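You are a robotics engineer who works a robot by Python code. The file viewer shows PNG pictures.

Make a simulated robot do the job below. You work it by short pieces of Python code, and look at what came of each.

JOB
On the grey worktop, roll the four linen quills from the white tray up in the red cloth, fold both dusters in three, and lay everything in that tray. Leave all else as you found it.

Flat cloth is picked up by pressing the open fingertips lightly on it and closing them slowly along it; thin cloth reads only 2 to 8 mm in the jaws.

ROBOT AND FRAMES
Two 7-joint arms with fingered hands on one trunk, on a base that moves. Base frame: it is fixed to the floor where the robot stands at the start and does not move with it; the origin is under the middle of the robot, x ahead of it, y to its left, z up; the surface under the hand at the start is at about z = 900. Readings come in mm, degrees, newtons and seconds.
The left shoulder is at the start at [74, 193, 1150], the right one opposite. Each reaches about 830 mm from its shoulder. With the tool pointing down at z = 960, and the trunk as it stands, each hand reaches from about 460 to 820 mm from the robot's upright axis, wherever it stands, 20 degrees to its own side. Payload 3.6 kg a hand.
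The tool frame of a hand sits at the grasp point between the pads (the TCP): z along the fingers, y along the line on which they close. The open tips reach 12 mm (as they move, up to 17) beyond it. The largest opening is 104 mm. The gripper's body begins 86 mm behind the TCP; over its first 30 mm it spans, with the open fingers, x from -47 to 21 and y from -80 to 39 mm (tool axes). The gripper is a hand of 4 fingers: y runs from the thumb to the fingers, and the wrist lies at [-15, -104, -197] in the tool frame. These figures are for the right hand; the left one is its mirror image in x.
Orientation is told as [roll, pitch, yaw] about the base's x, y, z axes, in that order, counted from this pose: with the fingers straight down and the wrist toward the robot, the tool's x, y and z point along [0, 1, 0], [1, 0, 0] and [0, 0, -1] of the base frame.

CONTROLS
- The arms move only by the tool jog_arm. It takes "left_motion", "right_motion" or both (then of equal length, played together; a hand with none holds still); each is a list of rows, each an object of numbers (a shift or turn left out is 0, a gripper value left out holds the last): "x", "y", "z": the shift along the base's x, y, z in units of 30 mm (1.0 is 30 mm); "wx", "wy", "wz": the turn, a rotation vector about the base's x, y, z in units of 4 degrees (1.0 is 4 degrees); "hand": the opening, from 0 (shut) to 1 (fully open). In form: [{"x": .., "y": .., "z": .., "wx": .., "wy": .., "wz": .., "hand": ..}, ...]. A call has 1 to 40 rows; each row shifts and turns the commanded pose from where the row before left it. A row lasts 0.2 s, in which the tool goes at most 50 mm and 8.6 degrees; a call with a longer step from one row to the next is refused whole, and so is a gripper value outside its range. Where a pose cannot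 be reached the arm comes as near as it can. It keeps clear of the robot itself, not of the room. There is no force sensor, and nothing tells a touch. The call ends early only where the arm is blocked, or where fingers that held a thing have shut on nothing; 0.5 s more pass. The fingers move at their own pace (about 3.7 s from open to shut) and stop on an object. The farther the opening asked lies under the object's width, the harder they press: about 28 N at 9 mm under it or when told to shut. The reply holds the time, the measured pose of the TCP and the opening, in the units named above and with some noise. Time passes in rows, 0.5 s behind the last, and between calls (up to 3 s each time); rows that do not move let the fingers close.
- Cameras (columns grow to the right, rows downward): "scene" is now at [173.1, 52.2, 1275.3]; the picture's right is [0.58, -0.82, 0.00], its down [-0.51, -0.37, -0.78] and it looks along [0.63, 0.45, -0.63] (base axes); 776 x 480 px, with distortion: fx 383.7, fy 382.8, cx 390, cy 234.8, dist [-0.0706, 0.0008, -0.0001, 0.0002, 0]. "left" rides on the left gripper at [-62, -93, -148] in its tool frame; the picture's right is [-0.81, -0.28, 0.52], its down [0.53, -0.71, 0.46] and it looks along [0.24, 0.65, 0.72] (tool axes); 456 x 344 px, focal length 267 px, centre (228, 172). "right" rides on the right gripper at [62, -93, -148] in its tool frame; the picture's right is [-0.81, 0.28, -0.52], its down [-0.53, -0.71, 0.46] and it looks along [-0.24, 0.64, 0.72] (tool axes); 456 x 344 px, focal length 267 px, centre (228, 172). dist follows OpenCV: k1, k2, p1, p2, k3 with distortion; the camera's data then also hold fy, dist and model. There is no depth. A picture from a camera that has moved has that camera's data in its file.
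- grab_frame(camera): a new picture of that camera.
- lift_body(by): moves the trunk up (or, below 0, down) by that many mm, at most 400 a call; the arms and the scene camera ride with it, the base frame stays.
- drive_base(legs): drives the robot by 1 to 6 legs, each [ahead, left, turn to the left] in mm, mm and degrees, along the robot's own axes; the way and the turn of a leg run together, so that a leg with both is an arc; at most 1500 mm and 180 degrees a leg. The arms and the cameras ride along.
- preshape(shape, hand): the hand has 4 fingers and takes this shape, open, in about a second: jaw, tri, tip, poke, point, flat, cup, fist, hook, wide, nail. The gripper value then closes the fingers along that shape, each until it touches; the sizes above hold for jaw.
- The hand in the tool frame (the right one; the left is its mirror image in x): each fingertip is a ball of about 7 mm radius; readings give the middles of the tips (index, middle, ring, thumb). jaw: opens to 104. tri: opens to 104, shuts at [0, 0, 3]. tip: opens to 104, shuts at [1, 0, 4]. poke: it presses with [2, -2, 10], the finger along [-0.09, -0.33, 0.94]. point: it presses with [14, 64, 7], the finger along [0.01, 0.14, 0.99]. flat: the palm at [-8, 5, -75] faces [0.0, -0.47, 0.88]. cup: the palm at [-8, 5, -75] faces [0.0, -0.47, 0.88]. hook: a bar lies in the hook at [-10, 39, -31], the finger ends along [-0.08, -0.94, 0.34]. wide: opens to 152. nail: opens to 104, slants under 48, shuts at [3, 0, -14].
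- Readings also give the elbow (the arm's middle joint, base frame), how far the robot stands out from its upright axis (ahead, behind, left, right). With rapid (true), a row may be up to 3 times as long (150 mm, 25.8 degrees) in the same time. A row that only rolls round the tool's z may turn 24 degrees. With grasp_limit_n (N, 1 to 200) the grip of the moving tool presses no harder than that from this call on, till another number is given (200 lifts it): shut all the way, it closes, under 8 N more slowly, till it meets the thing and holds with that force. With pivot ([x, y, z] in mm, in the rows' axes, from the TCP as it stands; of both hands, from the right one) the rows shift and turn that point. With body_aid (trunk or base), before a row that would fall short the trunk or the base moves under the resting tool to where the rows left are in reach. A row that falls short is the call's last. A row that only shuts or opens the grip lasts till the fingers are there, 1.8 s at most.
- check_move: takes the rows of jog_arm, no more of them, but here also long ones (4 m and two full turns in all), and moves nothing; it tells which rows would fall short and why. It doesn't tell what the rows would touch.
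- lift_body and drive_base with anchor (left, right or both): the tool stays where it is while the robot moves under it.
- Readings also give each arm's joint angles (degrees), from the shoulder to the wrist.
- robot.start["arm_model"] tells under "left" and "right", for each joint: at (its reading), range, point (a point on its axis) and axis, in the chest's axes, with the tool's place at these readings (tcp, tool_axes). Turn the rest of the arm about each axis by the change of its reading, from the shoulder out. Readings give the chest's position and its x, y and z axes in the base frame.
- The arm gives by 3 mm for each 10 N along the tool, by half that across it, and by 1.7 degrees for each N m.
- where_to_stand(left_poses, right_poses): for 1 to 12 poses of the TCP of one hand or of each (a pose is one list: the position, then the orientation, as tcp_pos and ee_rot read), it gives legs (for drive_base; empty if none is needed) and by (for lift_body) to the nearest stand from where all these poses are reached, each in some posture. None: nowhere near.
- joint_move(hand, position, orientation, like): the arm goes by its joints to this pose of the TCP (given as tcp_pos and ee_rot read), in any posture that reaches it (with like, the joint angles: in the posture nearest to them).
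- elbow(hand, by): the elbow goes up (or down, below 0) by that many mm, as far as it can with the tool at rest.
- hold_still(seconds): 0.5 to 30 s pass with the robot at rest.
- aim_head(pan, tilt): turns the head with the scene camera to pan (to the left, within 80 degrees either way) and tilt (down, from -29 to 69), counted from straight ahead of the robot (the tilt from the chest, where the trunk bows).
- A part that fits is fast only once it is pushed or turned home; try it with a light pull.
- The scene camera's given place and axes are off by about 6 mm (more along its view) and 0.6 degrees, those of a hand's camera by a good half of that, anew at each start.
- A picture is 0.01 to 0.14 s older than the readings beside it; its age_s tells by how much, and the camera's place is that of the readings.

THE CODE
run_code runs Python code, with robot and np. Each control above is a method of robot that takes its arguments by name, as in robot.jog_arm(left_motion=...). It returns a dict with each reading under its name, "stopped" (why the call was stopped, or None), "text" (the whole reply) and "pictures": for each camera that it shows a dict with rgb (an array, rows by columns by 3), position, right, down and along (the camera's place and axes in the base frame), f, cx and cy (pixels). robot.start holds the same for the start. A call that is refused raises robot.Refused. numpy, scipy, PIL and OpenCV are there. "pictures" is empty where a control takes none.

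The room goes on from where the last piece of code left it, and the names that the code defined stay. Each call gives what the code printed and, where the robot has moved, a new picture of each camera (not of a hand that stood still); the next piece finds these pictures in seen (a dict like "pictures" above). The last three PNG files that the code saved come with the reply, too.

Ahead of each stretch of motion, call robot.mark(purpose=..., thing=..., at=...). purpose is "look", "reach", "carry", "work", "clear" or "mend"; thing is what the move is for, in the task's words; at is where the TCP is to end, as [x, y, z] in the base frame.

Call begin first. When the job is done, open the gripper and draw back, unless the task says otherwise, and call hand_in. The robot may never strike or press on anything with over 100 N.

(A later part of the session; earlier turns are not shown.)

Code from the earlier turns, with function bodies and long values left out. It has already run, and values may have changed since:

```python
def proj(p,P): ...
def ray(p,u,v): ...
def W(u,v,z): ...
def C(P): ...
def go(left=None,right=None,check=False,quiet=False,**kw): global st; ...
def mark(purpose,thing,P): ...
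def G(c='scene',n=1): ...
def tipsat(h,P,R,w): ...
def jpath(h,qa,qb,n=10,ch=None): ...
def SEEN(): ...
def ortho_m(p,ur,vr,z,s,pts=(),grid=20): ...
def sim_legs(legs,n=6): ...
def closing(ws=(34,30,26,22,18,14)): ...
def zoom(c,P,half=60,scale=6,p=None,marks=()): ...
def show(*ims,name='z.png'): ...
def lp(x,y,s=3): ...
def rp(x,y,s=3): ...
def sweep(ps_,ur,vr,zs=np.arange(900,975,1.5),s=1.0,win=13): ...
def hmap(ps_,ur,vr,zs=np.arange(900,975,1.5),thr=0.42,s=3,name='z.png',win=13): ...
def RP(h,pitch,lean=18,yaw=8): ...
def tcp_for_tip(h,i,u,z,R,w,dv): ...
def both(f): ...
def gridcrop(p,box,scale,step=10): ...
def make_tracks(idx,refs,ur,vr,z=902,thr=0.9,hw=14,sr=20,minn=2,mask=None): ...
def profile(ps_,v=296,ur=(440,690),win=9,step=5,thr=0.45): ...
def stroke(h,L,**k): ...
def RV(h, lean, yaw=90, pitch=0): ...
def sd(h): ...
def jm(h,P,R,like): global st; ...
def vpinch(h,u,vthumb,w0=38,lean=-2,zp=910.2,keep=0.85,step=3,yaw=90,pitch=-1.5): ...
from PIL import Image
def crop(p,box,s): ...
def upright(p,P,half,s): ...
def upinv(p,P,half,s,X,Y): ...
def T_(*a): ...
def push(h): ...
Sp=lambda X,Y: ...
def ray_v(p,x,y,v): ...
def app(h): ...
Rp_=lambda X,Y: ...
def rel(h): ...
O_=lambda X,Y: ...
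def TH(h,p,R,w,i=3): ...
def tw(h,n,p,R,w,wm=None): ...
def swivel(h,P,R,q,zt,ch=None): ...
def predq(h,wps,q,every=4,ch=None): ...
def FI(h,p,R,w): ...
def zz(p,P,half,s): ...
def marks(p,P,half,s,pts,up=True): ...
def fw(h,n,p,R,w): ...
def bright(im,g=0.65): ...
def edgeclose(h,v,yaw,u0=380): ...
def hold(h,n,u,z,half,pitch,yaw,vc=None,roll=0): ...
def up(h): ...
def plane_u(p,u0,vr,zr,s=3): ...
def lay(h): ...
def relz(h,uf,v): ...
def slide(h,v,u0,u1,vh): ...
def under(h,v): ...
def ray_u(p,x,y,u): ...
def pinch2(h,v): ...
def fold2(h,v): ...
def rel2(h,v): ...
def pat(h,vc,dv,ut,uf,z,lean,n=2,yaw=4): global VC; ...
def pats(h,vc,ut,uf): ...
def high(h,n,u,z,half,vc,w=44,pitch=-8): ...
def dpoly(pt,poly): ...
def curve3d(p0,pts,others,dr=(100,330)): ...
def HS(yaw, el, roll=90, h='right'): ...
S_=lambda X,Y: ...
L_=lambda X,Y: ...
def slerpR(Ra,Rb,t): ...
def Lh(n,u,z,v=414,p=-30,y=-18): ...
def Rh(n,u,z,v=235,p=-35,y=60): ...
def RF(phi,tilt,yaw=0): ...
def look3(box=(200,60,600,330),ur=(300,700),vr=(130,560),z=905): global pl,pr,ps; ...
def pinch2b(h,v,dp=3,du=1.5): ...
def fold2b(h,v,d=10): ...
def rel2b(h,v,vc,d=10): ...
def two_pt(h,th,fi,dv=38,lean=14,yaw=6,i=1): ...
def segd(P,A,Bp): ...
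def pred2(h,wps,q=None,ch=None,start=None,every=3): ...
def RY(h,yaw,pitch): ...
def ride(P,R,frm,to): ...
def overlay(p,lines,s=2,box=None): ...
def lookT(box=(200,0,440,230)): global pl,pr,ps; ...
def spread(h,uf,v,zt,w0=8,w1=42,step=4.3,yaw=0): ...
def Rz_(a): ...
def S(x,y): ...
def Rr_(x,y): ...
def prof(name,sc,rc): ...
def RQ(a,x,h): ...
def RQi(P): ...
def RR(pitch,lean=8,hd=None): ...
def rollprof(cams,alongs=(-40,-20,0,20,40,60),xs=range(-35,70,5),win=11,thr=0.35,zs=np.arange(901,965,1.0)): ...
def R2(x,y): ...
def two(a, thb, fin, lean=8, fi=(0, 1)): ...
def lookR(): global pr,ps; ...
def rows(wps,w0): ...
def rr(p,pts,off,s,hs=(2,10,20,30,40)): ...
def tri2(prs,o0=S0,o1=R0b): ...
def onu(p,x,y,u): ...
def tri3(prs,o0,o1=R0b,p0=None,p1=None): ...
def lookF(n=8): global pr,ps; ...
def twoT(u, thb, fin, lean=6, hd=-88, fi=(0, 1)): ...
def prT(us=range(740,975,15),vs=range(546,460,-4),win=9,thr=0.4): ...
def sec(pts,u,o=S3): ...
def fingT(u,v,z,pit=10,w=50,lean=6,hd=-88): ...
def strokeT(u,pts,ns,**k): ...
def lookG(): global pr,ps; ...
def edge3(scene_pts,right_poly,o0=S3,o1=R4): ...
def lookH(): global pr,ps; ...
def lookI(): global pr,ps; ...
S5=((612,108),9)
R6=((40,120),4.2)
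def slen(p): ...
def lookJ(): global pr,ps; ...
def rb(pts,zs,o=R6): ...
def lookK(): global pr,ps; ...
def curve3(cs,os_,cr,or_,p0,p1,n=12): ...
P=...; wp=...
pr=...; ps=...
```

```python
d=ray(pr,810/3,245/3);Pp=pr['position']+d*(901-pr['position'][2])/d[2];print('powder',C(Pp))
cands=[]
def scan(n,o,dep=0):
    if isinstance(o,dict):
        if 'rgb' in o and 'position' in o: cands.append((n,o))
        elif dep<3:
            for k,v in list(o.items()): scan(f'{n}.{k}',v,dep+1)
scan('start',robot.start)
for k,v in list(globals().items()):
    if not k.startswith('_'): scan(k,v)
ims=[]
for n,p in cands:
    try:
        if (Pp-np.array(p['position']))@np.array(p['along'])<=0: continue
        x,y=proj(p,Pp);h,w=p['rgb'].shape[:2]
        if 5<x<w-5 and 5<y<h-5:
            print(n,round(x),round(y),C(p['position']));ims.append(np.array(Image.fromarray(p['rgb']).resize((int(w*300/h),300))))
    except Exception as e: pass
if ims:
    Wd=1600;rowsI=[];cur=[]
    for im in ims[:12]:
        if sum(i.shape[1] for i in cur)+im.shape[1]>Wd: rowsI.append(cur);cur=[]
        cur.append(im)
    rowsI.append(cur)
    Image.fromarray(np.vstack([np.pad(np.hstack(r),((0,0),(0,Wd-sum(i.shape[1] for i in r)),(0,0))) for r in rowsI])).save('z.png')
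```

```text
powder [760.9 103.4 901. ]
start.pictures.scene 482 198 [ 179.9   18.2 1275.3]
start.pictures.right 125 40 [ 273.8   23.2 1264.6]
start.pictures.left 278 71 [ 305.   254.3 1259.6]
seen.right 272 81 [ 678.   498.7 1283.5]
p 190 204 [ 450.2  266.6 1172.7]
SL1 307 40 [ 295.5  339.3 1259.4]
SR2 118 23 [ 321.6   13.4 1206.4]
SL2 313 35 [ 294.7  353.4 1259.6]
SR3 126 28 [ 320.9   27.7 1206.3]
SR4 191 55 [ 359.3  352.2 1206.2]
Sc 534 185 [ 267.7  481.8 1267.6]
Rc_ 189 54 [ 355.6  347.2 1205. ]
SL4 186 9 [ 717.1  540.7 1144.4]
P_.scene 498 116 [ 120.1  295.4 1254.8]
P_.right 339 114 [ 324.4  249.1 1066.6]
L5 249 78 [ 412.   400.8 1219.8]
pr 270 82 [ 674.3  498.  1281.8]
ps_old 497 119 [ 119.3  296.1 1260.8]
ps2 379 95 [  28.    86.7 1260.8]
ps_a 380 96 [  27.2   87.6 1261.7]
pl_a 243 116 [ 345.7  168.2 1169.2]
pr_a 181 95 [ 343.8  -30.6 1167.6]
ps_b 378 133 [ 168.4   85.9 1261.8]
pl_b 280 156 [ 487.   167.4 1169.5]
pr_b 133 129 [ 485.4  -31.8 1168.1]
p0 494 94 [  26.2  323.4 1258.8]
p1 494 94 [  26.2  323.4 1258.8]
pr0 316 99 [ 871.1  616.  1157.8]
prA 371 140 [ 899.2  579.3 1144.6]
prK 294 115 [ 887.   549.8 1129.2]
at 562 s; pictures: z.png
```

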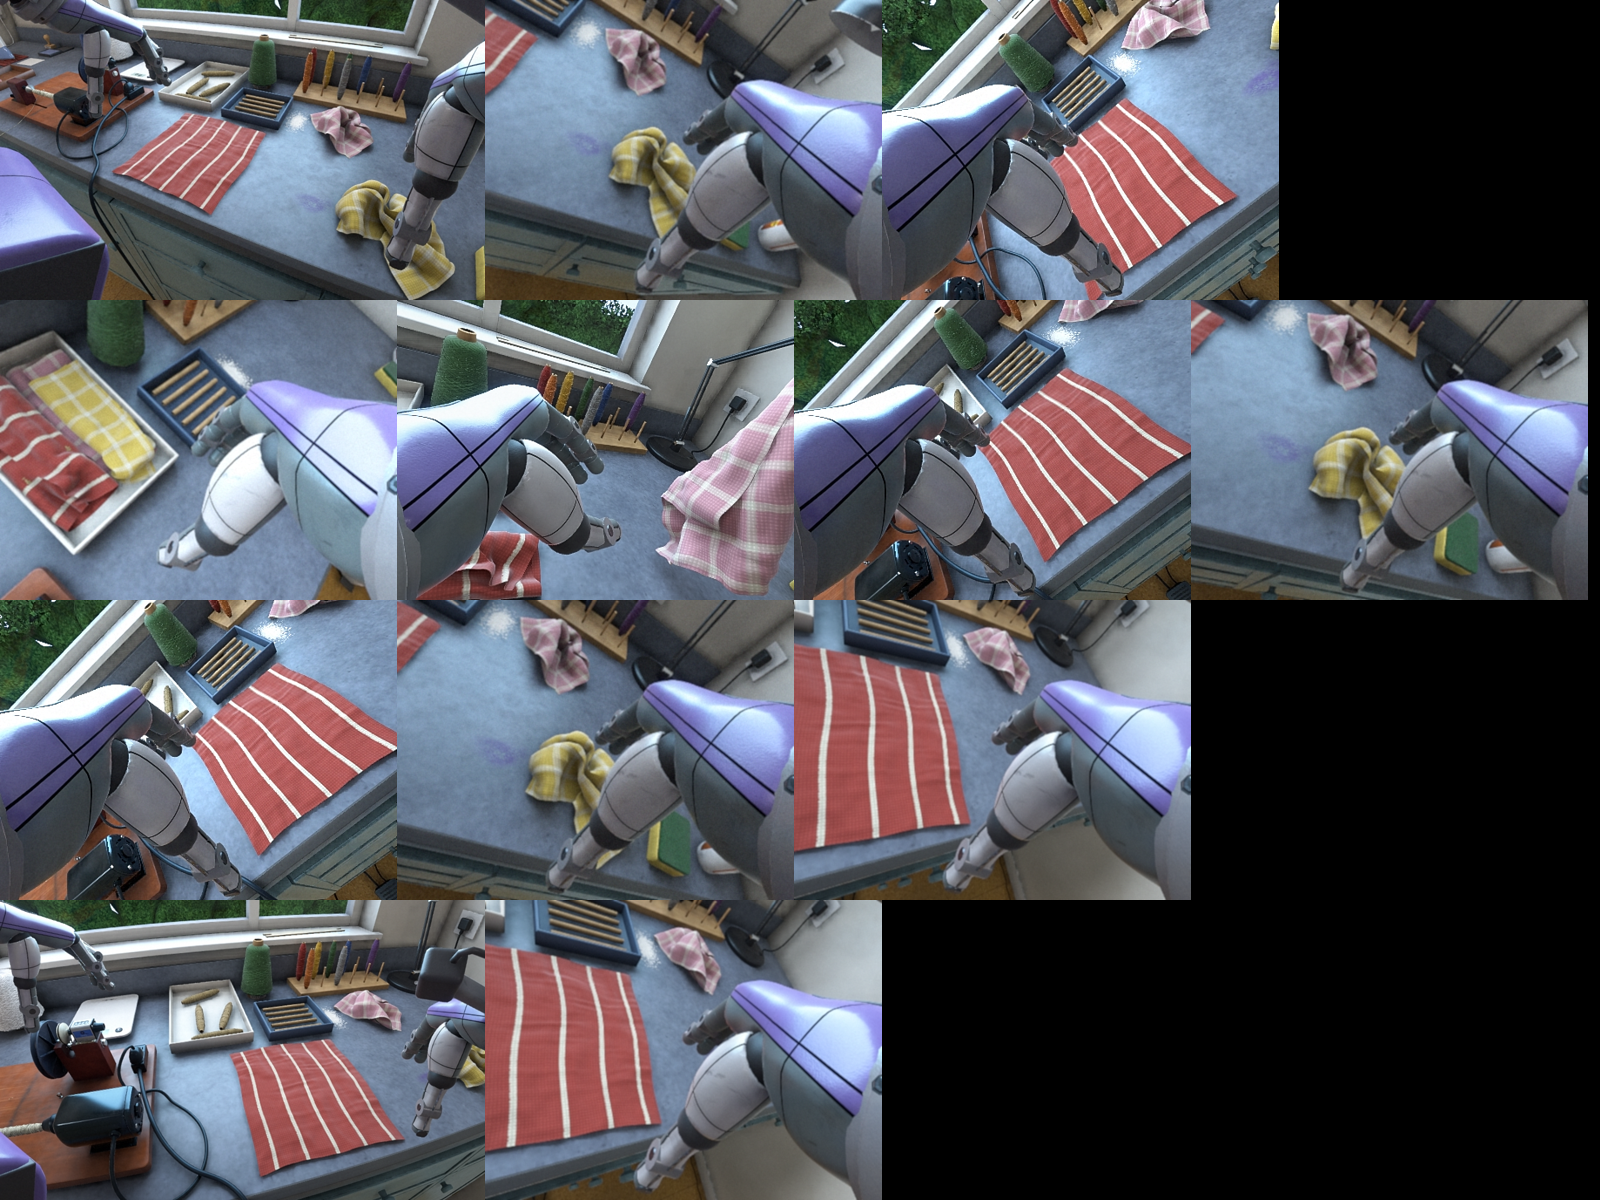

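Request:
hand_in()

```text
Handed in.
```

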